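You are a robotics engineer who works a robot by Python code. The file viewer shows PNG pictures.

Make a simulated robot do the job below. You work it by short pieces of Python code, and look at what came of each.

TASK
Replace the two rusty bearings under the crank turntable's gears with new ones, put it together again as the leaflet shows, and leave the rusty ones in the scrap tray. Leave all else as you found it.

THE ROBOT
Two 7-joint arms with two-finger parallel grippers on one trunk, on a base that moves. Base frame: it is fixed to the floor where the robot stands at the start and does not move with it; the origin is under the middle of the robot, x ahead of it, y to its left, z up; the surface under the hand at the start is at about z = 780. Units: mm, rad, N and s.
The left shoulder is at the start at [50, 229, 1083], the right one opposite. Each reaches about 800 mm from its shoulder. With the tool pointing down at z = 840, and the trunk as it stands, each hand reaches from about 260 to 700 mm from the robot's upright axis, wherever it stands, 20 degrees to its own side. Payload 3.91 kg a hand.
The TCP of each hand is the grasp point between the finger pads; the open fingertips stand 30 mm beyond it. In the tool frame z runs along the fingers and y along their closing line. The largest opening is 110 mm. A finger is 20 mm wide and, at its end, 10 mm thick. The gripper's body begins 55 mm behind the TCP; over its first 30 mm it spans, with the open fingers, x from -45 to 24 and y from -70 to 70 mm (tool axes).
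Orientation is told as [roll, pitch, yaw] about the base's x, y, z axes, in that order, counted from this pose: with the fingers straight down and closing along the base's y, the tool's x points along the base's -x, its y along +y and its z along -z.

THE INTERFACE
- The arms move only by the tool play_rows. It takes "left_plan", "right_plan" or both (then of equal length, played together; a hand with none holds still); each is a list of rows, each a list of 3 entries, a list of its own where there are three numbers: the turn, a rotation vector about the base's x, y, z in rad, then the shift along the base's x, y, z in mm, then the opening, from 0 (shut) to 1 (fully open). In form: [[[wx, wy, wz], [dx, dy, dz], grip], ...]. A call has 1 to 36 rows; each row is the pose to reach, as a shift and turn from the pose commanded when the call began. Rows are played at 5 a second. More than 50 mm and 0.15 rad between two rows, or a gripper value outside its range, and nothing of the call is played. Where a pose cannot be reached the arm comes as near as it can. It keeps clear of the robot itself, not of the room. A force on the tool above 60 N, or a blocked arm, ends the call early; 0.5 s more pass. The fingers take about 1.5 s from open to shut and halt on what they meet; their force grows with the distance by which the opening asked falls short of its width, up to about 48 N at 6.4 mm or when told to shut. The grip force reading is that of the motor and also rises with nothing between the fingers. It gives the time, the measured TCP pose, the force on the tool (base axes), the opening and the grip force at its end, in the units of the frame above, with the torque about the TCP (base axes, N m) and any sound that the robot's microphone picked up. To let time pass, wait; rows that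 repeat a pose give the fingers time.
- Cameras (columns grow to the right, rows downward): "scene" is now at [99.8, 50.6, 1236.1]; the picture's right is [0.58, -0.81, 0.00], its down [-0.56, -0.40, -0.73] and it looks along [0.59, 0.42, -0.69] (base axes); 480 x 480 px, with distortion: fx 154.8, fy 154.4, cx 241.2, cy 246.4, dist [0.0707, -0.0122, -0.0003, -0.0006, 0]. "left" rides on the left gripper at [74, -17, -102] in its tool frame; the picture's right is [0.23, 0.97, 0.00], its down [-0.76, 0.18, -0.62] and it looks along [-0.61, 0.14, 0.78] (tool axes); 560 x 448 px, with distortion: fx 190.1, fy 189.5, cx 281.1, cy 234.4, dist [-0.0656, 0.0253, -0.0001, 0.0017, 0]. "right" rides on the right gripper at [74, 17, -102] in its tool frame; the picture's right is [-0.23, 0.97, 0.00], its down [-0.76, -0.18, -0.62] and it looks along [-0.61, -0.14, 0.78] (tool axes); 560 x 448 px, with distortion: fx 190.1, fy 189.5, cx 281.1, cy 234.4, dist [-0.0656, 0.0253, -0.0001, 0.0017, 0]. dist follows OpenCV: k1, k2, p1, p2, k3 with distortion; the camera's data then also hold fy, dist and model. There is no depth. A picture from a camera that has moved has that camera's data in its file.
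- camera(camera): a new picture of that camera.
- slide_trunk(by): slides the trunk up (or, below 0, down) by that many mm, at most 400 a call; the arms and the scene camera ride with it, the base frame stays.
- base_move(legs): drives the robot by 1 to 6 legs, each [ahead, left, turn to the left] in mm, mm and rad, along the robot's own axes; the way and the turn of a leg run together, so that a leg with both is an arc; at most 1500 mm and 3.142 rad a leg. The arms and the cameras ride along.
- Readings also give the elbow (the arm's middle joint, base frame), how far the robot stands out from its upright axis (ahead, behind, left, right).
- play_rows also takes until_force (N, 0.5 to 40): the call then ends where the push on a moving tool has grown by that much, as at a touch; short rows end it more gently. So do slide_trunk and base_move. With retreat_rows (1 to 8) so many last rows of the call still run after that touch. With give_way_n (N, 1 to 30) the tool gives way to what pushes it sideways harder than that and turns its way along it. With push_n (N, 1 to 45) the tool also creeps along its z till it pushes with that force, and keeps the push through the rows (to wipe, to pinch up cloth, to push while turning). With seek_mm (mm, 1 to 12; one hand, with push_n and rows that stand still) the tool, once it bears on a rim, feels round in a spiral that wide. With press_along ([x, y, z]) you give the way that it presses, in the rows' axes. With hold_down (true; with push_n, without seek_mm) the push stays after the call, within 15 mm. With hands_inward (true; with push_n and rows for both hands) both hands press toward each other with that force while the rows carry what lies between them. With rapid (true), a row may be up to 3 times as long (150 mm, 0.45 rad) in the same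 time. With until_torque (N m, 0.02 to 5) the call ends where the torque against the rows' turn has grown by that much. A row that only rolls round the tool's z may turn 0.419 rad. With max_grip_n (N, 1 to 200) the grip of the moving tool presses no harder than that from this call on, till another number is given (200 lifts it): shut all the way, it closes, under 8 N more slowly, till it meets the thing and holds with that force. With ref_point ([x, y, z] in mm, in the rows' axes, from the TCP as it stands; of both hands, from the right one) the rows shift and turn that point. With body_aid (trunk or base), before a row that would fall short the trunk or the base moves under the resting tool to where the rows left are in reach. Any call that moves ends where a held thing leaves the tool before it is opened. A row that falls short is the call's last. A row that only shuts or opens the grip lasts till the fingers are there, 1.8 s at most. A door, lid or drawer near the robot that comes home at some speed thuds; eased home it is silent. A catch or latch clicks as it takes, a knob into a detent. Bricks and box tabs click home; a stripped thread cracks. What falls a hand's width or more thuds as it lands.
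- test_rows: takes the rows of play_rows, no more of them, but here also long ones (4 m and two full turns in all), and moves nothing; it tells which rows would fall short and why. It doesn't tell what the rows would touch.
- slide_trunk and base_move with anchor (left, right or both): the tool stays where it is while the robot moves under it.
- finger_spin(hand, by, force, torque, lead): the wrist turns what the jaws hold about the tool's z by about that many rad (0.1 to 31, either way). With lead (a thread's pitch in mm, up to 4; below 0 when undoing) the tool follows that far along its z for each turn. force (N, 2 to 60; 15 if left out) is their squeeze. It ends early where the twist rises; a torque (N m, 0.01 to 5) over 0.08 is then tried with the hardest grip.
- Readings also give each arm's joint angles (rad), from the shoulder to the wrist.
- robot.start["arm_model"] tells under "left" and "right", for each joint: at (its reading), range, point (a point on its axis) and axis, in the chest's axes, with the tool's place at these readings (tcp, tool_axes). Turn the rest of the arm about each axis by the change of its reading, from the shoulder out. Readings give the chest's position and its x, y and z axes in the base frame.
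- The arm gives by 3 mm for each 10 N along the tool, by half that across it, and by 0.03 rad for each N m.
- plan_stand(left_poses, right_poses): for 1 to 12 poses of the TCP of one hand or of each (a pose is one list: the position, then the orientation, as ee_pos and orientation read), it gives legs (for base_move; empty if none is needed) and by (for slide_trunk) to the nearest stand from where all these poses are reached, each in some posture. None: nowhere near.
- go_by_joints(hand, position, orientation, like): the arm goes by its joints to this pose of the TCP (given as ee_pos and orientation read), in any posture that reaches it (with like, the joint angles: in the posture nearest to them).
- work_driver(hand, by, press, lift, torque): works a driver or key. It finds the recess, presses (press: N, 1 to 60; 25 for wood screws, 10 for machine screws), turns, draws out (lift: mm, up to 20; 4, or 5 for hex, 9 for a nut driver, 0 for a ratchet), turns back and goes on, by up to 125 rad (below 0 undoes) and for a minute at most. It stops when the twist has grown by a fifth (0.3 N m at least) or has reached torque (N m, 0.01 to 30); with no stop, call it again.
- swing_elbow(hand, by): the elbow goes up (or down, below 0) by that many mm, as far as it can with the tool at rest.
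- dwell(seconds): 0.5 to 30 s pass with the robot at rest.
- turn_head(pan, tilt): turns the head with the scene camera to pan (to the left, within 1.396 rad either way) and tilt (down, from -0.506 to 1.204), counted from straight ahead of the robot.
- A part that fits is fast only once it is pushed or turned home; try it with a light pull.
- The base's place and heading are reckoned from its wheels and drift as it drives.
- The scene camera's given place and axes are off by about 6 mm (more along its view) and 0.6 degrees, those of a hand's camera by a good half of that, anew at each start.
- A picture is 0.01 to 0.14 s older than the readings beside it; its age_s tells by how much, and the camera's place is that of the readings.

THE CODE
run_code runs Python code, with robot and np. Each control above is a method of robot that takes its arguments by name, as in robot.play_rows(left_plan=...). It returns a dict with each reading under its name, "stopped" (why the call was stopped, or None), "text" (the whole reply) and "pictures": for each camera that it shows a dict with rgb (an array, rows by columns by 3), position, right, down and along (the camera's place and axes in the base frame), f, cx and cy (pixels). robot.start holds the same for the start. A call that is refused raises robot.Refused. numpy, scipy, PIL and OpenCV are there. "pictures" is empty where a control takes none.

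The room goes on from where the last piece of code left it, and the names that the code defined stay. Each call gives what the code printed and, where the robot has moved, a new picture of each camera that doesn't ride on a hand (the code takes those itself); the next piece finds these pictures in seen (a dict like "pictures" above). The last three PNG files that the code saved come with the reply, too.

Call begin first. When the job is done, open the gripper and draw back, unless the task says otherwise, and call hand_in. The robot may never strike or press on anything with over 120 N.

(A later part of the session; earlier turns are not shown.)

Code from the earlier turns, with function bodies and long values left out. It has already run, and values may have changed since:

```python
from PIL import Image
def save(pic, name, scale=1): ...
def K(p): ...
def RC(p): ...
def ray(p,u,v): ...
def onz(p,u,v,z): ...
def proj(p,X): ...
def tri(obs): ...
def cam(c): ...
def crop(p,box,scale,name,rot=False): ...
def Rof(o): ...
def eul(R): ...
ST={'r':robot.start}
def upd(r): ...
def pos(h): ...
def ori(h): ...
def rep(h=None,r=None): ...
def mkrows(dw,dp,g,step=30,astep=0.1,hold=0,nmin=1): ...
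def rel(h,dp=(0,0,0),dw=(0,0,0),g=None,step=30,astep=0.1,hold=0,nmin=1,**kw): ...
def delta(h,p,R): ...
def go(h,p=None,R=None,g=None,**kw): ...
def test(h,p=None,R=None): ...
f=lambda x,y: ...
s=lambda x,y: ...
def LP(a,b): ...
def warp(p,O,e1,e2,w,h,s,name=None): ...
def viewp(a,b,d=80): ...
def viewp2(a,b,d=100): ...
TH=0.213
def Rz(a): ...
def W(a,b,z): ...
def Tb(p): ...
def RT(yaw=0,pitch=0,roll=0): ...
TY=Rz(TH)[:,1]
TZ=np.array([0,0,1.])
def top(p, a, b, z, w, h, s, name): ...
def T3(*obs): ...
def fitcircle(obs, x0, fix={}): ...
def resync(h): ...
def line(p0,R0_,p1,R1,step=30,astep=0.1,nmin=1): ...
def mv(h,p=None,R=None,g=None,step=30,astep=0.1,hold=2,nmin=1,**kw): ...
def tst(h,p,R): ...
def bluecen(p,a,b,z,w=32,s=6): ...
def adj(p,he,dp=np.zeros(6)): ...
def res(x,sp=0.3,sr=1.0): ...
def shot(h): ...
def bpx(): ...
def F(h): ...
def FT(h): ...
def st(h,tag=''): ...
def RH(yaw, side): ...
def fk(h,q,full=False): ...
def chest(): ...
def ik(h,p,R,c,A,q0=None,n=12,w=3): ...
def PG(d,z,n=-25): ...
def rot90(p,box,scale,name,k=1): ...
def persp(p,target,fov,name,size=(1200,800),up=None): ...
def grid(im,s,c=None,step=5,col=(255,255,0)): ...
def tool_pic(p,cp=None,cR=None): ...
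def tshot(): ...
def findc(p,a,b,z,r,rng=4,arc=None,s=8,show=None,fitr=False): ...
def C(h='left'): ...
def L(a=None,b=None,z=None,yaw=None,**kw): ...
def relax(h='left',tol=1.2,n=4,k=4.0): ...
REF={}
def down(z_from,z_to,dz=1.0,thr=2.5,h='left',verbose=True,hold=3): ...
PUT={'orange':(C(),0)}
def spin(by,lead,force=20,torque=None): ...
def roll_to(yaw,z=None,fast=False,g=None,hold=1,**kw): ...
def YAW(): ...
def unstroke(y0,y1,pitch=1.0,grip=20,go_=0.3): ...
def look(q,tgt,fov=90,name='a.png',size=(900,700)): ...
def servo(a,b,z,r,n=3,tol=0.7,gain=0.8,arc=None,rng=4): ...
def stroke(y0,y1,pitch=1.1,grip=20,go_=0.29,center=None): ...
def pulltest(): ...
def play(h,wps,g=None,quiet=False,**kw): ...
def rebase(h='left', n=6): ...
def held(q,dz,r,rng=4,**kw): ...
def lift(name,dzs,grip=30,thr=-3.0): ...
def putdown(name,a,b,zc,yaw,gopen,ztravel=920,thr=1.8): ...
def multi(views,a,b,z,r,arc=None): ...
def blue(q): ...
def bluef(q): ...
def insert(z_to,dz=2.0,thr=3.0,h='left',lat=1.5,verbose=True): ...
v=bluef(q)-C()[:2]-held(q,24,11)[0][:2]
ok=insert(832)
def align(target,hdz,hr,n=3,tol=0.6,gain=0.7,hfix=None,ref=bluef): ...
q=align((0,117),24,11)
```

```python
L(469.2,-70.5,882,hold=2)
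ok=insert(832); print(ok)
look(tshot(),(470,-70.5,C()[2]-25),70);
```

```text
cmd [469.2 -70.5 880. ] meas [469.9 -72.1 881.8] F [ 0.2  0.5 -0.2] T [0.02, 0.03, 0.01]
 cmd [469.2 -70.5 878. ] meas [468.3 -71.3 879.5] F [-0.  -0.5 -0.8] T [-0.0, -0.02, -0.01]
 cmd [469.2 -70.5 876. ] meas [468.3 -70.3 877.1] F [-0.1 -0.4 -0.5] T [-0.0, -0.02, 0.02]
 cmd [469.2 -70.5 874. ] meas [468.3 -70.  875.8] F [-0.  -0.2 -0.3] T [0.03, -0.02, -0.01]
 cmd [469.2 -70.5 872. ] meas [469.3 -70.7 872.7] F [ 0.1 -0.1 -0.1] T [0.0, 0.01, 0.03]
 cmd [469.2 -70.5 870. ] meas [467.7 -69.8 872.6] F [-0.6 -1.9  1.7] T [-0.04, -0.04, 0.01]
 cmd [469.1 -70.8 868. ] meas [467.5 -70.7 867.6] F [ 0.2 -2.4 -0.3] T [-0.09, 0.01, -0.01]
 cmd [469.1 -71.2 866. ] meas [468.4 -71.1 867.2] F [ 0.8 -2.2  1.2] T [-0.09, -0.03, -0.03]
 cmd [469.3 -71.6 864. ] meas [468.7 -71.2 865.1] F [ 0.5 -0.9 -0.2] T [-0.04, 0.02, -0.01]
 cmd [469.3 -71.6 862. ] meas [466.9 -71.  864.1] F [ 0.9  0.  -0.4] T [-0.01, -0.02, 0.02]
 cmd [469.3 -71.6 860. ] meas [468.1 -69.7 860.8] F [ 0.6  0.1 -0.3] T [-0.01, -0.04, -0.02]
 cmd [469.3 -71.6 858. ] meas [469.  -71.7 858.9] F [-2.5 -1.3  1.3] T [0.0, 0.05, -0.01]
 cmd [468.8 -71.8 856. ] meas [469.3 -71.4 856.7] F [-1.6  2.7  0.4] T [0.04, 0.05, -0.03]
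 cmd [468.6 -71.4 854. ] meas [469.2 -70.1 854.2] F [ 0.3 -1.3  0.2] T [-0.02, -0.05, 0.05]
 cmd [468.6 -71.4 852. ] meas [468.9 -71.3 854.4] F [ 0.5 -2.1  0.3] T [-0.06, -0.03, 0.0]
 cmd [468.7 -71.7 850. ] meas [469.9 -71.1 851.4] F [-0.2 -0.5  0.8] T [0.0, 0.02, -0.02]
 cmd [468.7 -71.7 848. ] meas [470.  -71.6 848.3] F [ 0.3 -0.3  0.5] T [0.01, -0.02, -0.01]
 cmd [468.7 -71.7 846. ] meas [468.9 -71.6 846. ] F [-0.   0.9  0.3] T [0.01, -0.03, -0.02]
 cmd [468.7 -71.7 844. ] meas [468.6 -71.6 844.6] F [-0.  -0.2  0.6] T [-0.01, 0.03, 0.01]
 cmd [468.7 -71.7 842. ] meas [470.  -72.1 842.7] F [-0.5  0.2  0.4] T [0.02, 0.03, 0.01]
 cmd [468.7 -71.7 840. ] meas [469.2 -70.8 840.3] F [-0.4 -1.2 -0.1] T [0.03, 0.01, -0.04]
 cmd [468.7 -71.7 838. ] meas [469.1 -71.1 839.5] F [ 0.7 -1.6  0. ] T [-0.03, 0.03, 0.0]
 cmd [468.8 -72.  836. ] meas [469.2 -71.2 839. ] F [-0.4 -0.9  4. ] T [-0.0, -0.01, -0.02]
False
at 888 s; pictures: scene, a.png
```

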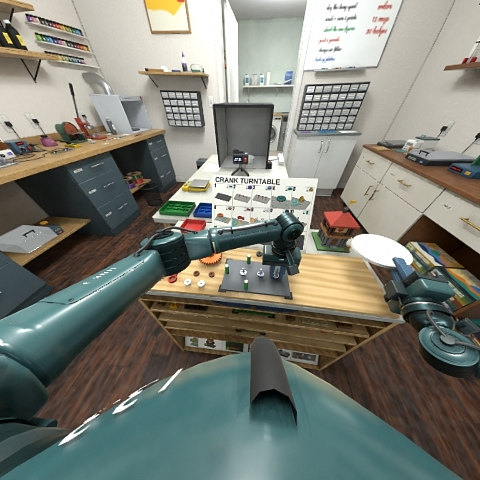

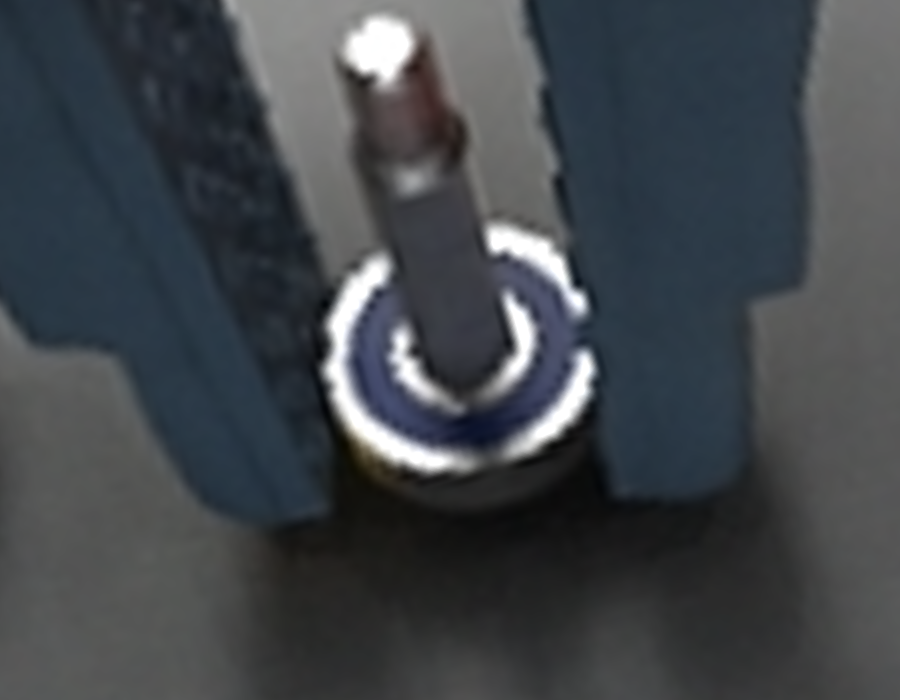

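```python
L(z=837.5,hold=1); mv('left',g=0.3,hold=4); L(z=910,step=12,hold=0)
mv('left',W(420,-10,895),RT(0,-45),g=1.0); q=shot('left'); warp(q,W(471,80,860),-TY,-TZ,180,75,7,'a.png')
L(440,150,920,yaw=0,g=0.46,hold=0); L(442,368,910,hold=0); L(z=860,step=12); q=servo(442,368,816,4.2,n=2,gain=0.6)
L(z=837.5,step=5,hold=3); st('left'); q=tshot(); print('now',held(q,21.5,4.2)[0],'ref',held(REF['teal']['put'],21.5,4.2)[0],held(REF['teal']['open'],21.5,4.2)[0],PUT['teal'])
look(q,(442,368,815),100,'b.png');
```

```text
servo cmd [442. 368. 860.] err [-1.2  1.1]
servo cmd [441.3 368.7 860. ] err [-1.7  0.1]
 left cmd [440.3 368.7 837.5] meas [439.  370.1 838.1] F [ 0.  -0.3 -0.9] T [-0.04, -0.01, 0.01] open 51.0 gf 0.0
now [ 0.8 -2.   4.2] ref [-1.2  0.1  4.2] [-0.9  1.3  4.2] (array([442., 368., 837.]), np.float64(0.0))
at 903 s; pictures: scene, a.png, b.png
```

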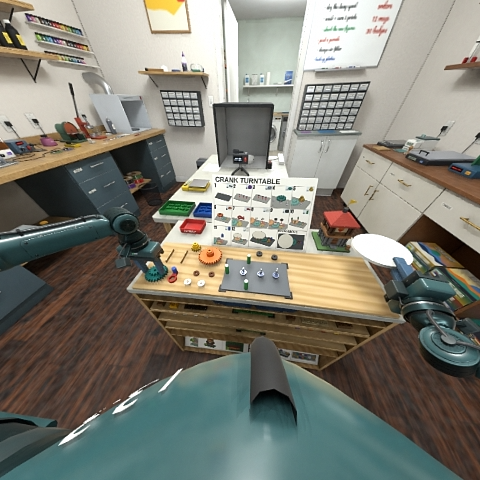

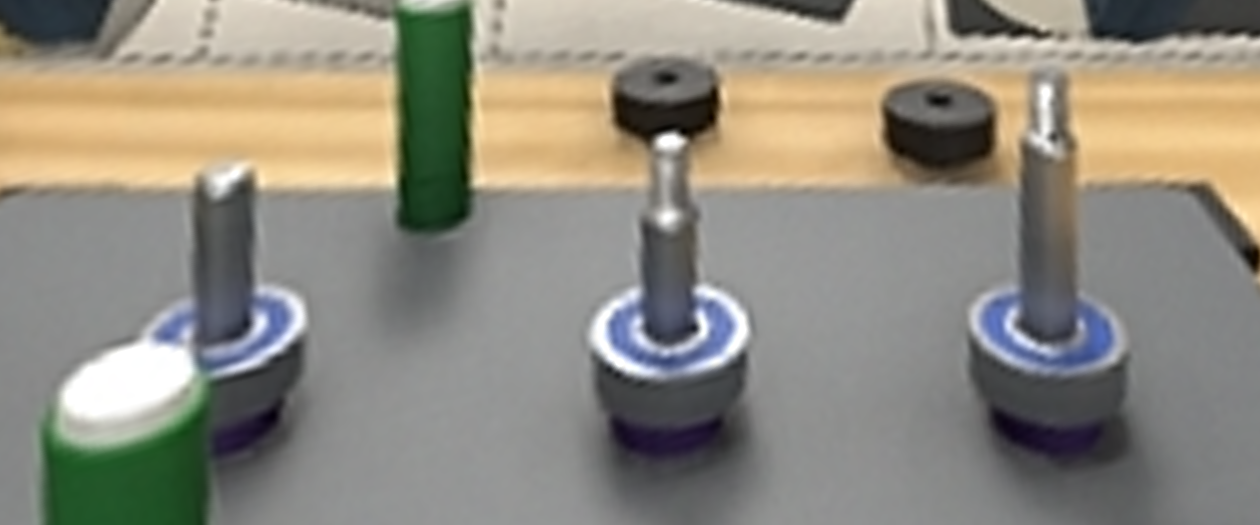

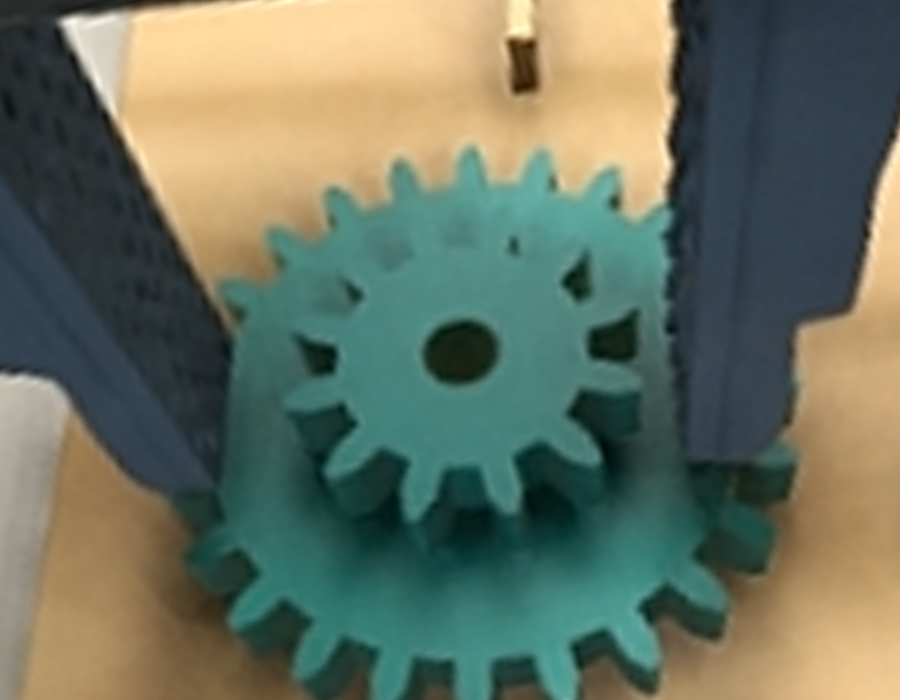

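```python
L(441.5,366.8,837.3,hold=3); q=tshot(); print('now',held(q,21.5,4.2)[0])
mv('left',g=0.0,hold=7,max_grip_n=30); st('left','grip'); L(z=850,step=4,hold=1); L(z=935,step=15,hold=1); q=tshot(); print('held',held(q,21.5,4.2)[0])
for dz in (5,9,14,22,32,42,52):
    q=REF['teal'][dz]; c=Tb(q['cp']); h_=held(REF['teal'][52],21.5,4.2)[0]; print(dz,h_,bluef(q)-c[:2]-h_[:2])
L(469.5,-16.5,935,hold=0); L(z=893,step=10,hold=3); q=tshot()
Image.fromarray(np.hstack([look(q,(470,-10,835),170,None,(700,600)),look(REF['teal'][42],(470,-10,835),170,None,(700,600))])).save('a.png')
def blueY(q): return findc(q,470.5,-70.5,812.8,11,arc=[(-140,40)])[0][:2]
print(bluef(q),blueY(q),C())
```

```text
now [-1.5 -0.3  4.2]
grip left cmd [441.5 366.8 837.3] meas [442.4 368.4 837.3] F [ 0.2 -0.2  0.4] T [-0.0, -0.01, 0.0] open 39.2 gf 27.4
held [-1.5  0.1  4.2]
5 [-1.2  0.1  4.2] [ 1.4 64. ]
9 [-1.2  0.1  4.2] [ 1.5 63.3]
14 [-1.2  0.1  4.2] [ 2.  63.8]
22 [-1.2  0.1  4.2] [ 1.5 62.3]
32 [-1.2  0.1  4.2] [ 1.8 63.6]
42 [-1.2  0.1  4.2] [ 2.5 62.5]
52 [-1.2  0.1  4.2] [ 1.3 63.4]
[469.3  47.9] [469.8 -69.4] [469.5 -16.5 893. ]
at 913 s; pictures: scene, a.png
```

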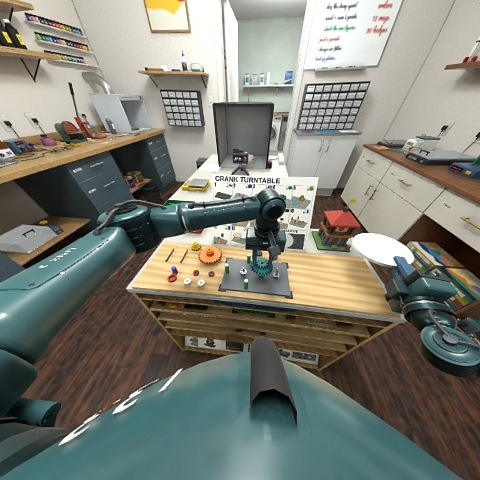

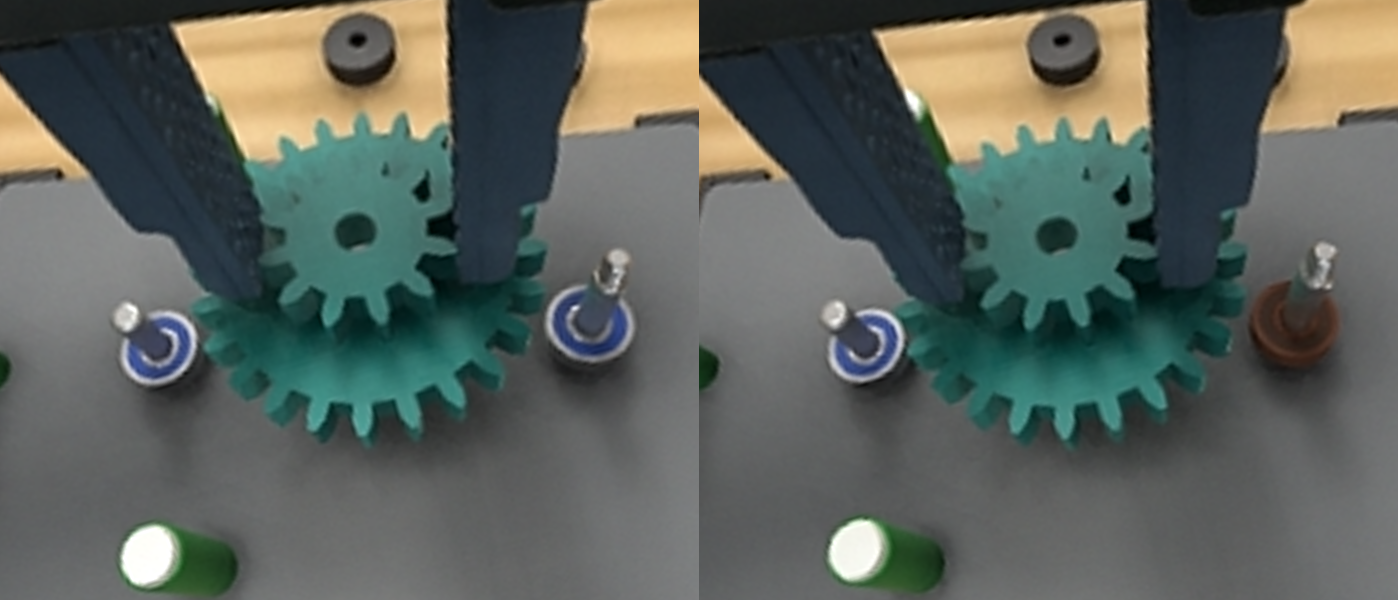

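```python
L(z=883,step=5,hold=3); q=align((1.6,63.2),21.5,4.2,hfix=(-1.5,0.1))
ok=insert(845); print(ok)
look(tshot(),(470,-16.5,C()[2]-25),100);
```

```text
align cmd [469.5 -16.5 883. ] held [-1.5  0.1] err [ 0.1 -0.4]
 cmd [469.5 -16.5 881. ] meas [468.6 -15.9 882.9] F [-1.1 -0.5 -0.8] T [0.03, 0.0, 0.02]
 cmd [469.5 -16.5 879. ] meas [468.8 -15.7 880.8] F [ 0.7 -0.1 -1.6] T [0.01, 0.04, -0.02]
 cmd [469.5 -16.5 877. ] meas [470.1 -15.3 878.5] F [ 0.2 -0.2 -0.4] T [0.04, 0.01, 0.01]
 cmd [469.5 -16.5 875. ] meas [470.5 -15.6 875.7] F [-0.6  0.5 -1.2] T [0.03, 0.01, 0.02]
 cmd [469.5 -16.5 873. ] meas [469.7 -14.9 873.7] F [ 0.2 -0.1 -0.9] T [0.02, -0.0, 0.0]
 cmd [469.5 -16.5 871. ] meas [470.6 -14.6 871.9] F [ 0.7 -0.7 -0.6] T [0.0, 0.01, -0.04]
 cmd [469.5 -16.5 869. ] meas [470.2 -15.4 870.8] F [-0.7 -0.7 -0.4] T [-0.01, -0.01, 0.01]
 cmd [469.5 -16.5 867. ] meas [470.3 -15.8 868.2] F [ 0.3 -1.5  1.2] T [-0.01, -0.01, -0.02]
 cmd [469.5 -16.7 865. ] meas [470.2 -17.3 867.7] F [ 0.7 -0.8  2.2] T [-0.06, 0.01, -0.04]
 cmd [469.5 -16.7 863. ] meas [470.4 -16.6 864.5] F [ 0.5  0.5 -0.2] T [0.0, 0.01, -0.01]
 cmd [469.5 -16.7 861. ] meas [469.2 -17.3 860.8] F [ 1.   0.2 -1.6] T [0.02, 0.01, 0.0]
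 cmd [469.5 -16.7 859. ] meas [470.5 -18.3 860.3] F [-0.4  0.3  0.2] T [0.01, -0.02, -0.01]
 cmd [469.5 -16.7 857. ] meas [469.9 -17.2 857.6] F [0.5 0.5 0.3] T [-0.01, -0.01, 0.03]
 cmd [469.5 -16.7 855. ] meas [469.6 -17.  856.3] F [ 0.1 -0.3  0.5] T [0.02, -0.09, -0.01]
 cmd [469.5 -16.7 853. ] meas [469.2 -16.6 854.2] F [ 1.5 -0.2 -0.1] T [-0.02, -0.05, 0.0]
 cmd [469.8 -16.8 851. ] meas [469.1 -17.  850.9] F [ 3.5 -0.2  1.6] T [0.0, -0.04, -0.03]
 cmd [470.4 -16.8 849. ] meas [469.9 -16.9 850.9] F [0.7 0.4 2.4] T [0.03, 0.0, -0.03]
 cmd [470.4 -16.8 847. ] meas [470.2 -17.  850.8] F [-1.4 -0.3  6.3] T [0.02, 0.05, 0.0]
False
at 931 s; pictures: scene, a.png
```

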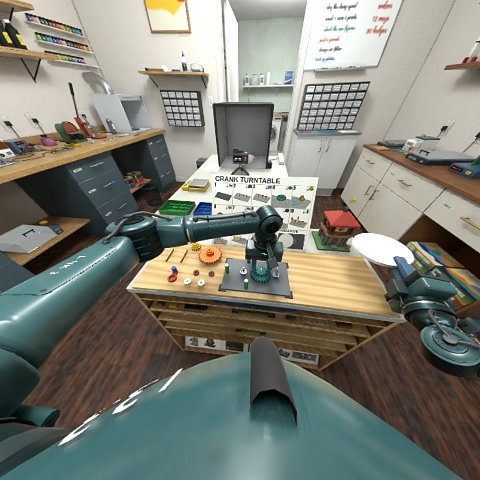

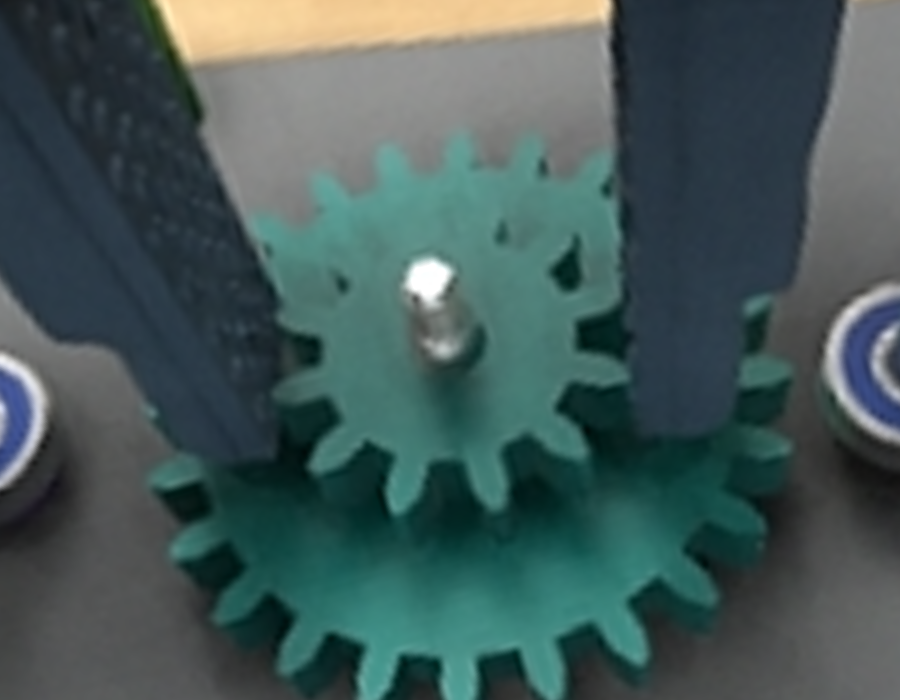

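```python
L(z=849.3,hold=2); mv('left',g=0.46,hold=4); L(z=915,step=12,hold=0)
pa=PUT['yellow'][0]; print(PUT['yellow'],held(REF['yellow']['put'],24,4.2)[0])
L(pa[0],pa[1],915,g=0.28,hold=0); L(z=870,step=12); q=servo(pa[0],pa[1],822,4.2,n=2,gain=0.6)
L(z=845.5,step=5,hold=3); st('left'); q=tshot(); h_=held(q,24,4.2)[0]; print('now',h_)
hr=held(REF['yellow']['put'],24,4.2)[0]
if np.linalg.norm(h_[:2]-hr[:2])>1: L(C()[0]+0.8*(h_[0]-hr[0]),C()[1]+0.8*(h_[1]-hr[1]),hold=3); q=tshot(); print('now',held(q,24,4.2)[0])
mv('left',g=0.0,hold=7,max_grip_n=30); st('left','grip'); L(z=858,step=4,hold=1); L(z=935,step=15,hold=1); q=tshot(); hy=held(q,24,4.2)[0]; print('held',hy)
for dz in (0,5,9,14,22,32,42,52):
    q=REF['yellow'][dz]; c=Tb(q['cp']); h_=held(REF['yellow'][52],24,4.2)[0]; print(dz,h_,bluef(q)-c[:2]-h_[:2])
L(471,-70.8,935,hold=0); L(z=910.5,step=10,hold=3); q=tshot()
Image.fromarray(np.hstack([look(q,(470,-50,845),130,None,(700,600)),look(REF['yellow'][52],(470,-50,845),130,None,(700,600))])).save('a.png')
```

```text
(array([592., 268., 846.]), np.float64(0.0)) [-1.2  0.7  4.2]
servo cmd [592. 268. 870.] err [-0.3  0. ]
 left cmd [592.  268.  845.5] meas [591.4 266.9 846.7] F [-0.1 -0.1 -0.6] T [0.01, -0.0, 0.01] open 30.7 gf 0.0
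now [-2.3  0.9  4.2]
now [-1.1 -0.1  4.2]
grip left cmd [591.1 268.2 845.5] meas [591.  268.7 845.9] F [-0.4 -0.1 -0.1] T [-0.03, -0.01, 0.0] open 17.5 gf 26.9
held [-1.2  0.7  4.2]
0 [-1.1  0.7  4.2] [ -0.9 117.2]
5 [-1.1  0.7  4.2] [ -1.2 117.5]
9 [-1.1  0.7  4.2] [ -1.4 117.3]
14 [-1.1  0.7  4.2] [ -1.4 117.7]
22 [-1.1  0.7  4.2] [ -0.7 117.2]
32 [-1.1  0.7  4.2] [ -0.1 118.4]
42 [-1.1  0.7  4.2] [ -0.2 116.5]
52 [-1.1  0.7  4.2] [  0.  117.2]
at 951 s; pictures: scene, a.png
```

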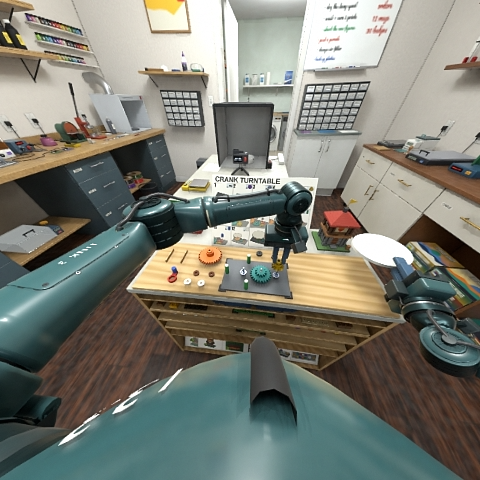

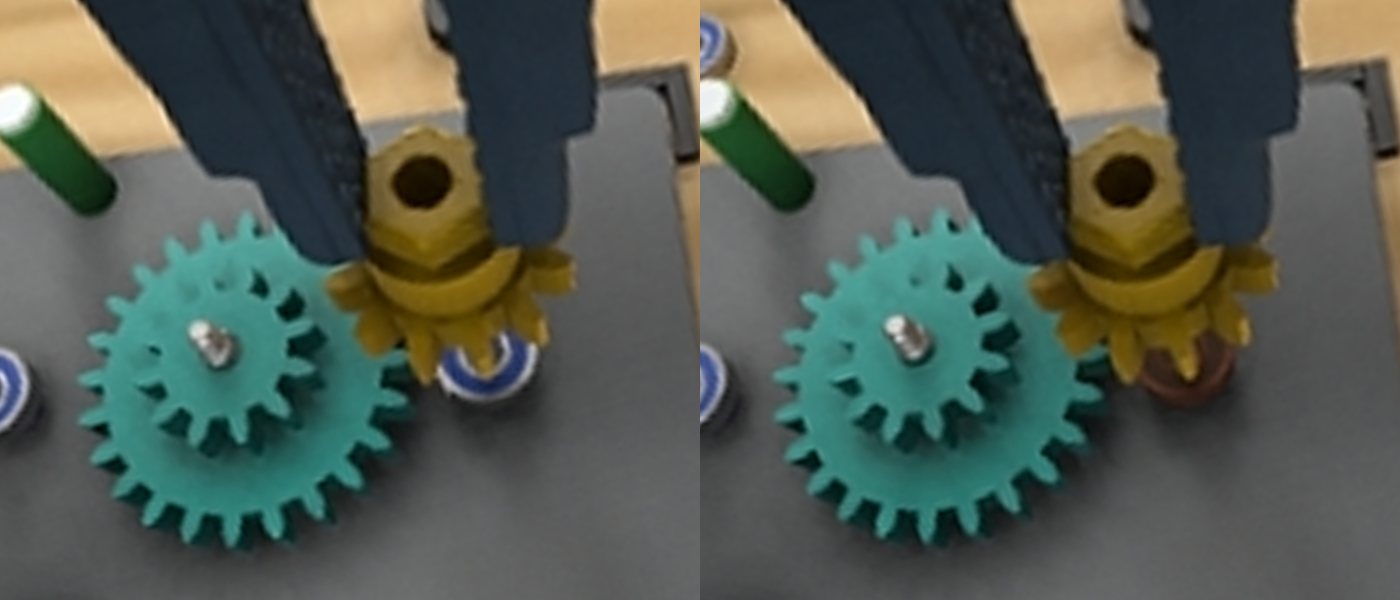

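```python
L(z=900,step=5,hold=3); q=align((-0.8,117.3),24,4.2,hfix=(-1.2,0.7))
ok=insert(853); print(ok)
look(tshot(),(470,-60,C()[2]-35),100);
```

```text
align cmd [471.  -70.8 900. ] held [-1.2  0.7] err [ 1.7 -0.3]
align cmd [472.2 -71.  900. ] held [-1.2  0.7] err [-0.1 -1.3]
align cmd [472.1 -72.  900. ] held [-1.2  0.7] err [-0.5  0.3]
 cmd [472.1 -72.  898. ] meas [472.7 -73.  900.1] F [ 0.3 -0.8 -0.7] T [-0.01, 0.0, 0.0]
 cmd [472.1 -72.  896. ] meas [472.  -71.9 897.6] F [ 0.7  0.5 -0.1] T [-0.02, 0.01, 0.02]
 cmd [472.1 -72.  894. ] meas [471.8 -71.8 893.5] F [0.3 0.3 0.1] T [0.01, -0.01, -0.03]
 cmd [472.1 -72.  892. ] meas [471.9 -71.8 893.2] F [0.8 0.8 0.5] T [-0.02, 0.02, 0.03]
 cmd [472.1 -72.  890. ] meas [472.6 -71.  891.5] F [ 0.3  0.5 -0.9] T [-0.04, -0.02, -0.02]
 cmd [472.1 -72.  888. ] meas [472.5 -72.1 889.4] F [-0.4  0.4 -0.4] T [-0.01, -0.03, 0.0]
 cmd [472.1 -72.  886. ] meas [473.3 -71.5 887.8] F [ 0.3 -0.5  0.2] T [0.02, 0.02, 0.01]
 cmd [472.1 -72.  884. ] meas [473.1 -71.2 885.4] F [1.  0.6 0. ] T [0.03, -0.02, -0.02]
 cmd [472.1 -72.  882. ] meas [472.4 -71.4 881.9] F [-0.7 -0.   0.1] T [0.06, -0.02, 0.02]
 cmd [472.1 -72.  880. ] meas [471.8 -70.3 880.7] F [-1.   0.1  0. ] T [0.01, 0.01, -0.01]
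 cmd [472.1 -72.  878. ] meas [472.8 -71.9 879.3] F [-0.7 -0.4  0.2] T [-0.01, 0.02, 0.01]
 cmd [472.1 -72.  876. ] meas [473.3 -71.5 876.2] F [-0.9 -0.  -0.5] T [0.02, -0.02, 0.0]
 cmd [472.1 -72.  874. ] meas [472.6 -70.9 875.2] F [-0.4  0.4 -1.2] T [0.02, -0.0, 0.02]
 cmd [472.1 -72.  872. ] meas [472.8 -71.5 873.8] F [-0.6  0.1 -0.2] T [-0.03, -0.05, 0.02]
 cmd [472.1 -72.  870. ] meas [471.3 -71.  869.7] F [ 0.8 -0.2  0.1] T [-0.0, -0.02, 0.0]
 cmd [472.1 -72.  868. ] meas [472.6 -70.  867.7] F [ 1.   0.2 -0.5] T [-0.02, 0.01, 0.0]
 cmd [472.1 -72.  866. ] meas [473.2 -69.4 865.8] F [-0.5 -0.5 -1.1] T [0.03, 0.0, 0.05]
 cmd [472.1 -72.  864. ] meas [471.4 -70.6 865.2] F [0.6 0.9 1.5] T [-0.0, 0.04, -0.06]
 cmd [472.1 -72.  862. ] meas [472.8 -71.9 863.1] F [-0.6  0.1 -1. ] T [-0.02, 0.02, 0.0]
 cmd [472.1 -72.  860. ] meas [472.4 -71.1 860.8] F [ 0.1 -0.  -0.1] T [-0.01, 0.0, -0.02]
 cmd [472.1 -72.  858. ] meas [472.1 -70.4 858.2] F [0.  0.1 2. ] T [0.0, 0.01, 0.01]
 cmd [472.1 -72.  856. ] meas [471.6 -70.6 858. ] F [0.7 0.6 6.4] T [0.06, -0.02, -0.03]
False
at 974 s; pictures: scene, a.png
```

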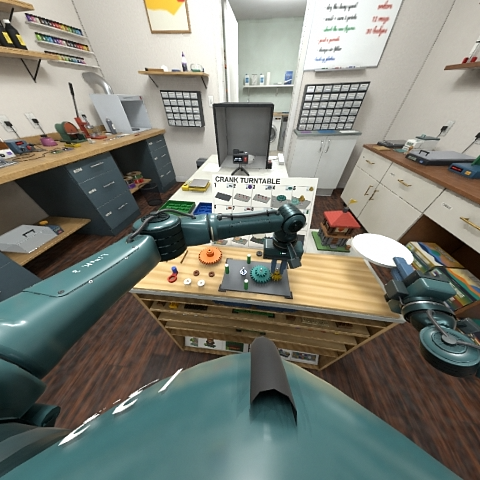

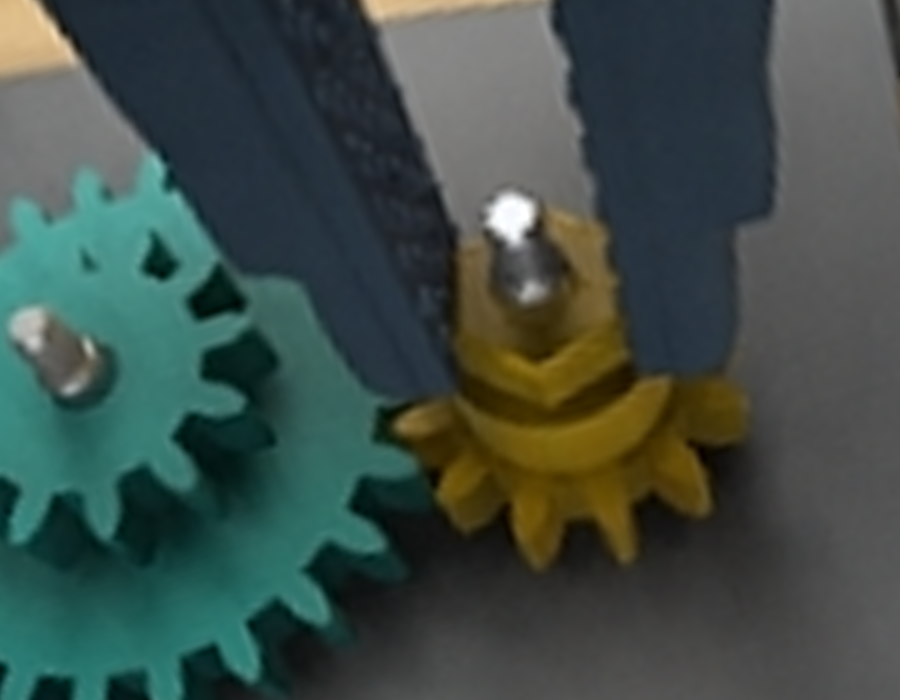

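```python
L(z=857.8,hold=2); mv('left',g=0.28,hold=4); L(z=915,step=12,hold=0)
pa=PUT['orange'][0]; hr=held(REF['orange']['put'],8.5,4.2)[0]; print(PUT['orange'],hr)
L(pa[0],pa[1],915,g=0.42,hold=0); L(z=880,step=12); q=servo(pa[0],pa[1],839,4.2,n=2,gain=0.6)
L(z=846.5,step=5,hold=3); st('left'); q=tshot(); h_=held(q,8.5,4.2)[0]; print('now',h_)
if np.linalg.norm(h_[:2]-hr[:2])>1: L(C()[0]+0.8*(h_[0]-hr[0]),C()[1]+0.8*(h_[1]-hr[1]),hold=3); q=tshot(); print('now',held(q,8.5,4.2)[0])
mv('left',g=0.0,hold=7,max_grip_n=30); st('left','grip'); L(z=858,step=4,hold=1); L(z=935,step=15,hold=1); q=tshot(); ho=held(q,8.5,4.2)[0]; print('held',ho)
def postF(q): return findc(q,411,30.5,844.5,6,rng=5)[0][:2]
for dz in (0,2,5,10,16,24,34,45):
    q=REF['orange'][dz]; c=Tb(q['cp']); h_=held(q,8.5,4.2)[0]; print(dz,h_,postF(q)-c[:2]-h_[:2])
L(469.3,46,935,hold=0); L(z=906,step=10,hold=3); q=tshot(); print(postF(q)-C()[:2]-ho[:2])
Image.fromarray(np.hstack([look(q,(460,30,845),170,None,(700,700)),look(REF['orange'][45],(460,30,845),170,None,(700,700))])).save('a.png')
Image.fromarray(findc(q,411,30.5,844.5,6,rng=5)[1]).save('b.png')
```

```text
(array([540. , 190. , 846.8]), 0) [-0.1  0.4  4.2]
servo cmd [540. 190. 880.] err [-0.9 -0.7]
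servo cmd [539.5 189.6 880. ] err [-0.1  0.4]
 left cmd [539.5 189.6 846.5] meas [539.9 189.4 847. ] F [-0.3 -0.5 -0.8] T [0.02, -0.01, 0.03] open 46.5 gf 0.2
now [0.9 0.3 4.2]
now [1.2 0.3 4.2]
grip left cmd [540.3 189.5 846.5] meas [539.9 189.4 846.6] F [-0.4  0.1  0.3] T [0.01, -0.0, 0.02] open 29.2 gf 26.9
held [1.1 0.4 4.2]
0 [-0.1  0.4  4.2] [-56.8 -16.3]
2 [-0.1  0.4  4.2] [-56.8 -15.5]
5 [-0.1  0.4  4.2] [-56.9 -15.5]
10 [-0.1  0.4  4.2] [-56.8 -15.4]
16 [-0.1  0.4  4.2] [-56.7 -15.5]
24 [-0.1  0.4  4.2] [-57.  -14.2]
34 [-0.1  0.4  4.2] [-56.7 -16.1]
45 [-0.1  0.4  4.2] [-56.8 -16.1]
[-57.7 -15.6]
at 993 s; pictures: scene, a.png, b.png
```

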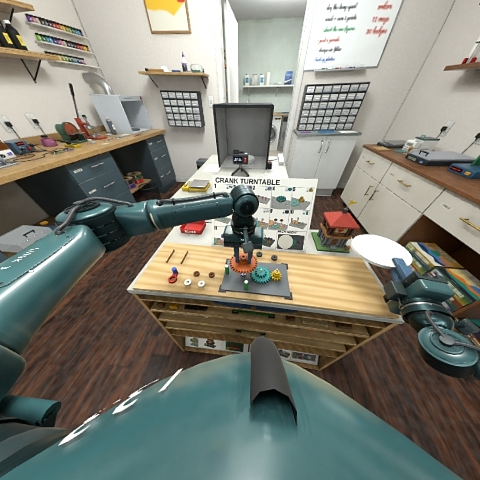

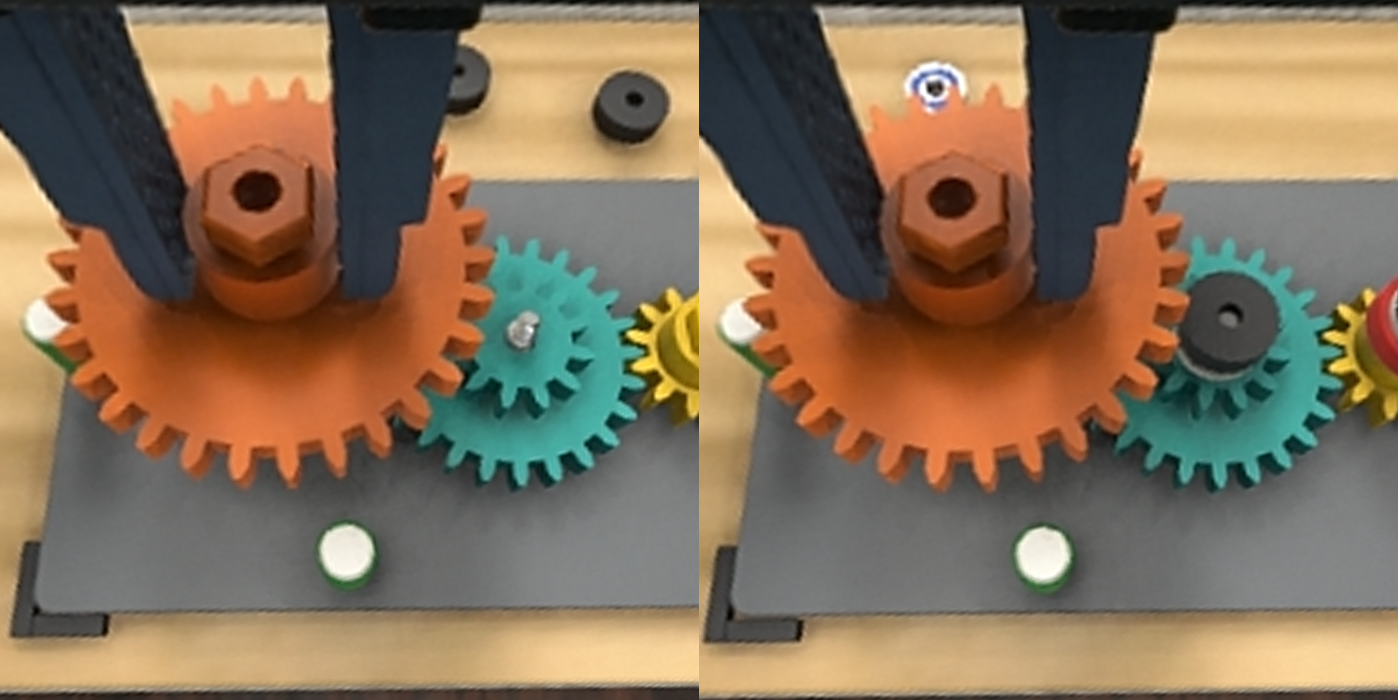

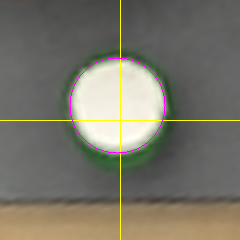

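```python
L(468.6,46,888,step=5,hold=3); q=align((-56.8,-15.5),8.5,4.2,ref=postF,n=4,tol=0.5,gain=0.6)
ok=insert(855); print(ok)
look(tshot(),(470,30,C()[2]-35),130);
```

```text
align cmd [468.6  46.  888. ] held [1.2 0.4] err [-0.1  0. ]
 cmd [468.6  46.  886. ] meas [467.3  46.9 887.4] F [-0.  -0.5  0.2] T [-0.01, 0.01, 0.0]
 cmd [468.6  46.  884. ] meas [467.4  47.  885.5] F [ 0.4 -0.1 -0.6] T [0.03, -0.01, 0.0]
 cmd [468.6  46.  882. ] meas [467.3  44.9 883.4] F [-0.6 -0.5  0.1] T [-0.01, 0.01, 0.01]
 cmd [468.6  46.  880. ] meas [467.6  46.  881.1] F [ 0.4  0.3 -2. ] T [-0.05, 0.02, -0.04]
 cmd [468.6  46.  878. ] meas [469.   45.7 879.3] F [-0.6  0.1 -0.7] T [0.02, 0.04, 0.01]
 cmd [468.6  46.  876. ] meas [468.6  45.2 877.3] F [ 0.6 -0.9  0. ] T [0.01, 0.01, 0.02]
 cmd [468.6  46.  874. ] meas [468.   46.3 875.9] F [-1.3  0.6  0.6] T [-0.03, 0.05, -0.01]
 cmd [468.6  46.  872. ] meas [468.2  46.8 873.3] F [ 0.5  0.4 -0.7] T [0.01, 0.01, 0.01]
 cmd [468.6  46.  870. ] meas [468.6  47.  871. ] F [-0.3  0.5 -0.7] T [0.01, -0.0, 0.0]
 cmd [468.6  46.  868. ] meas [469.7  46.9 868.8] F [-0.1  0.2 -0.4] T [-0.01, -0.02, -0.01]
 cmd [468.6  46.  866. ] meas [467.9  45.9 868.5] F [-0.6 -0.2 -0.2] T [0.02, 0.01, 0.03]
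 cmd [468.6  46.  864. ] meas [467.5  46.6 866.2] F [-0.5  0.5 -0.5] T [0.01, 0.01, 0.01]
 cmd [468.6  46.  862. ] meas [469.3  46.4 864. ] F [-0.6  0.1 -0.7] T [-0.04, 0.02, -0.01]
 cmd [468.6  46.  860. ] meas [468.3  47.2 861.5] F [-0.2 -0.5 -1.1] T [-0.02, 0.02, 0.0]
 cmd [468.6  46.  858. ] meas [469.1  46.6 859.6] F [ 0.4  0.2 -0.1] T [0.0, -0.04, 0.04]
 cmd [468.6  46.  856. ] meas [469.6  46.5 858.8] F [-0.1  0.9  1.4] T [0.01, 0.01, 0.0]
 cmd [468.6  46.  855. ] meas [469.6  46.4 858.7] F [-0.9  0.8  3.7] T [0.0, 0.02, -0.02]
False
at 1010 s; pictures: scene, a.png
```

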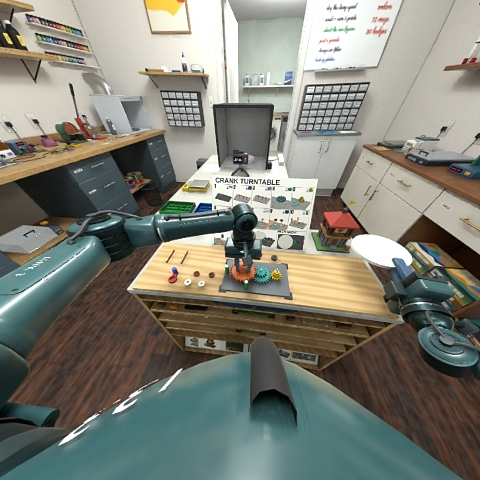

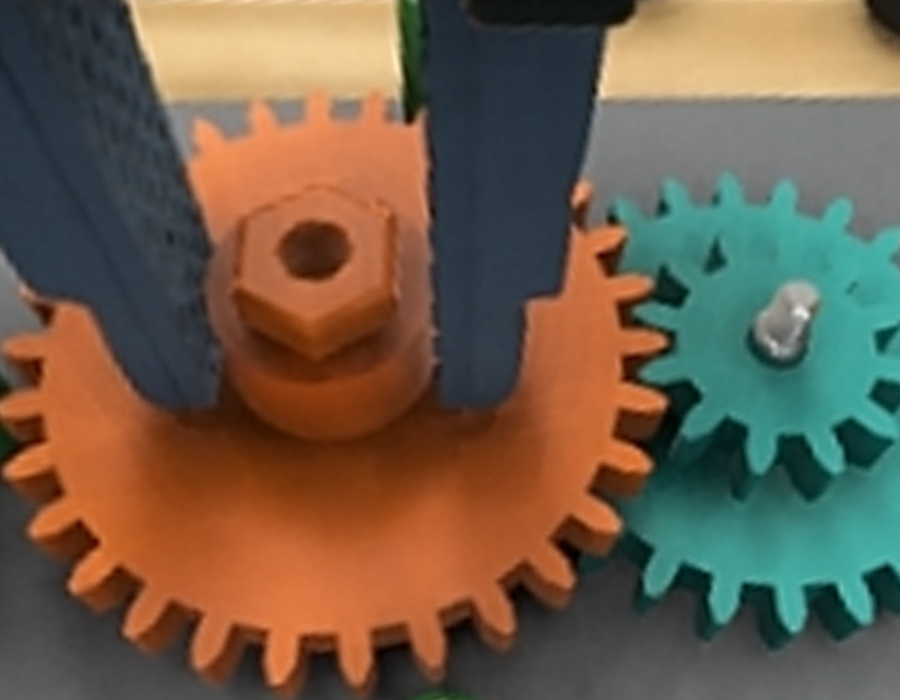

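```python
L(z=857,hold=2); mv('left',g=0.42,hold=4); L(z=915,step=12,hold=0); L(520,-20,930,g=1.0,hold=3); PH1=shot('left'); top(PH1,471,-10,828,230,130,6,'a.png')
pa=PUT['crank'][0]; print(PUT['crank'],[held(REF['crank'][k],23.5,15.3)[0] for k in (0,9,32,'put','open')])
L(pa[0],pa[1],920,g=0.37,hold=0); L(z=860,step=12); q=servo(pa[0],pa[1],801,15.3,n=2,gain=0.6,arc=[(150,390)])
L(z=832,step=6,hold=2); L(z=824,step=4,hold=3); st('left'); q=tshot(); h_,im=held(q,23,15.3,arc=[(150,390)]); print('now',h_)
Image.fromarray(np.hstack([grid(top(q,C()[0]+12,C()[1],C()[2]-23,60,80,8,None),8),grid(top(tool_pic(REF['crank'][0],q['cp'],q['cR']),C()[0]+12,C()[1],C()[2]-23,60,80,8,None),8),grid(top(tool_pic(REF['crank'][32],q['cp'],q['cR']),C()[0]+12,C()[1],C()[2]-23,60,80,8,None),8)])).save('b.png')
```

```text
(array([422., 300., 820.]), np.float64(0.0)) [array([ 0.9, -0.2, 15.3]), array([ 0.8, -0.2, 15.3]), array([ 0.8, -0.1, 15.3]), array([ 2. ,  0.4, 15.3]), array([ 2.2,  0.7, 15.3])]
servo cmd [422. 300. 860.] err [ 3.  -0.1]
servo cmd [423.8 299.9 860. ] err [0.8 0.6]
 left cmd [424.3 300.3 824. ] meas [424.5 300.  825.4] F [-0.1 -0.7  0.6] T [0.05, 0.03, 0.01] open 40.0 gf 0.0
now [-1.1 -0.4 15.3]
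at 1024 s; pictures: scene, a.png, b.png
```

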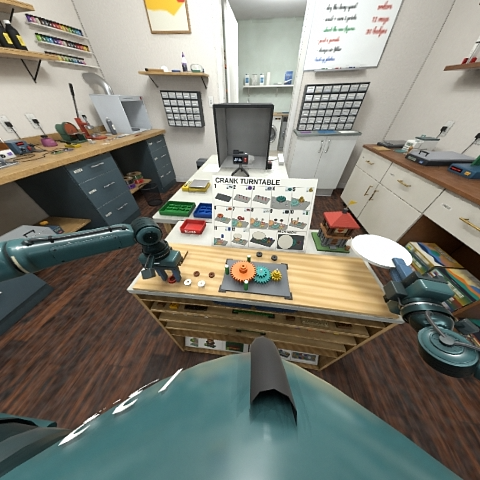

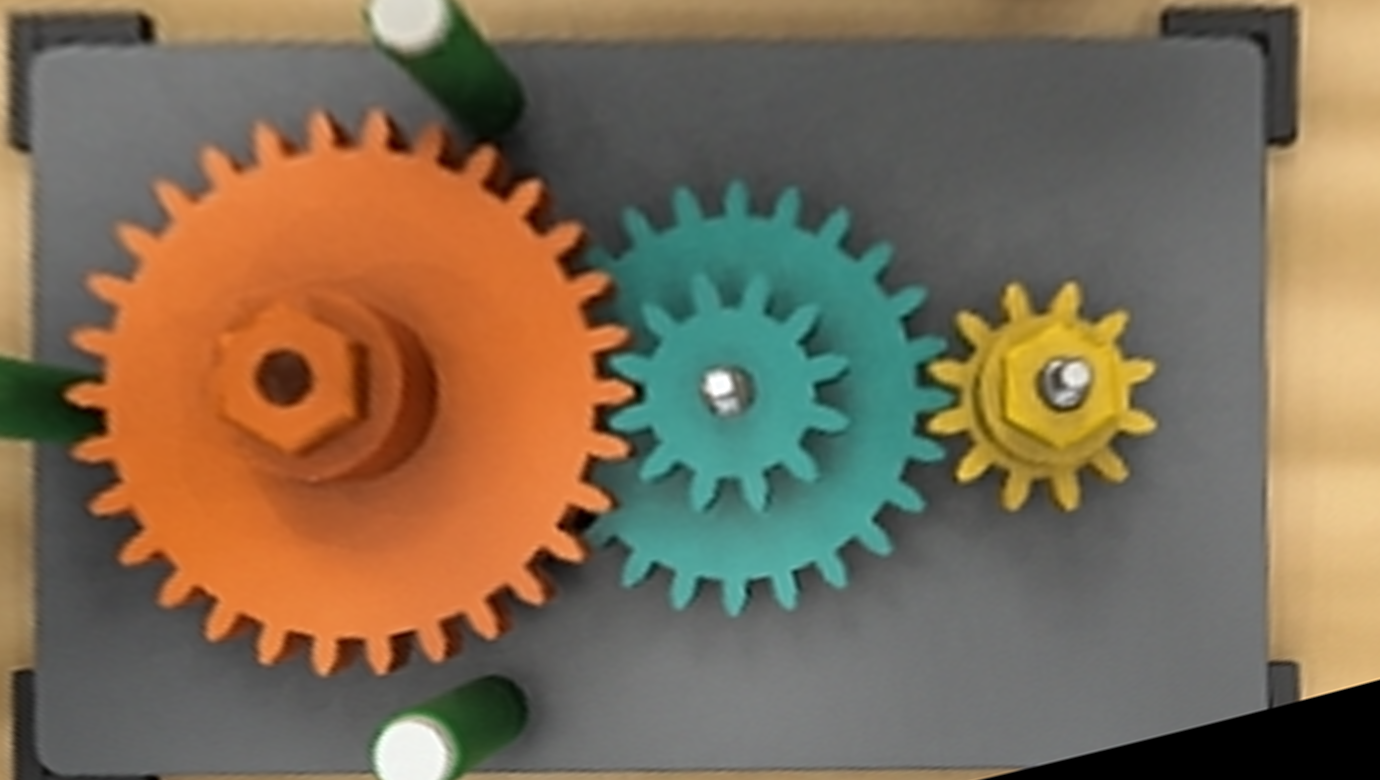

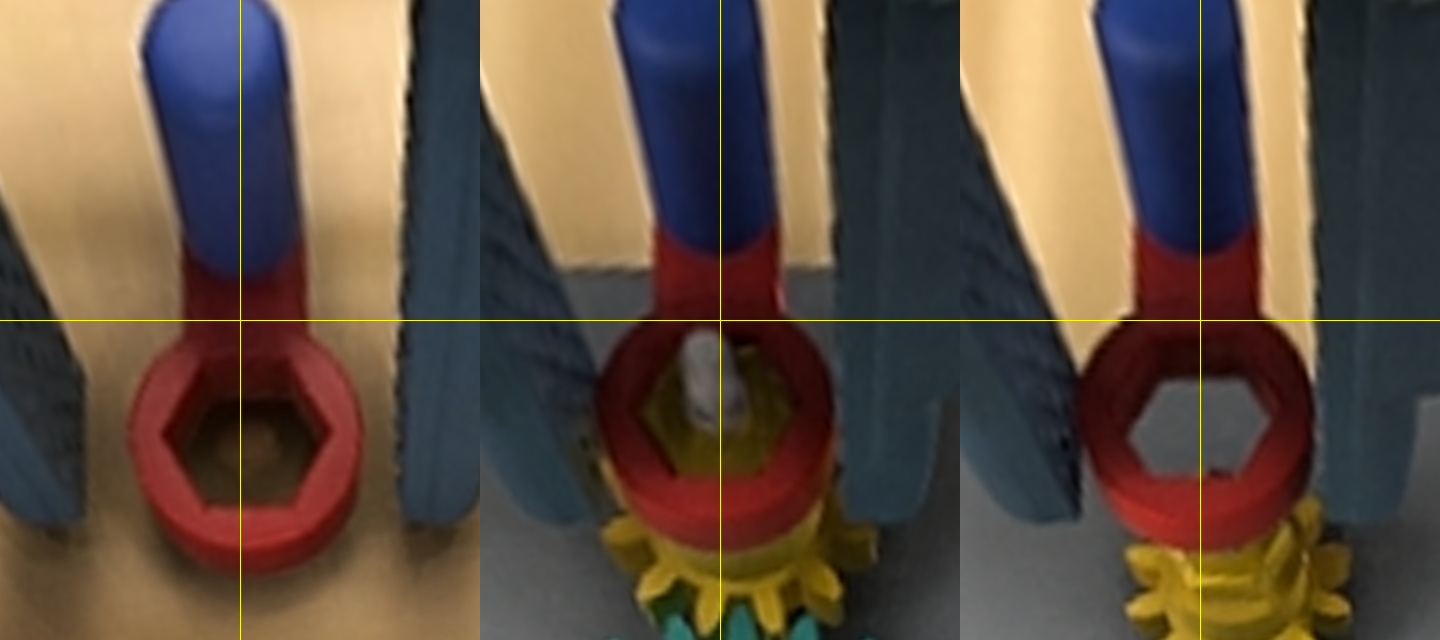

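```python
L(422.3,299.8,823,hold=3); st('left')
mv('left',g=0.0,hold=7,max_grip_n=35); st('left','grip'); L(z=835,step=4,hold=1); L(z=925,step=15,hold=1)
L(460,130,925,hold=0); roll_to(-90); L(470.6,-70.4,925,hold=0); L(z=890.8,step=10,hold=3); q=tshot()
def tv(q,z,w=60,h=80,s=8,off=(0,0),ref=None):
    ref=ref or q; c=Tb(ref['cp']); return grid(top(tool_pic(q,ref['cp'],ref['cR']),c[0]+off[0],c[1]+off[1],c[2]-z,w,h,s,None),s)
Image.fromarray(np.vstack([tv(q,23.5,150,60,8,(0,15)),tv(REF['crank'][32],23.5,150,60,8,(0,15),ref=q)])).save('a.png')
```

```text
left cmd [422.3 299.8 823. ] meas [421.2 301.1 824.9] F [-0.3  0.2  1. ] T [-0.04, 0.04, 0.02] open 40.0 gf 0.0
grip left cmd [422.3 299.8 823. ] meas [421.3 301.1 824.9] F [-0.1 -0.3 -0.5] T [-0.03, 0.01, 0.0] open 30.8 gf 29.3
at 1037 s; pictures: scene, a.png
```

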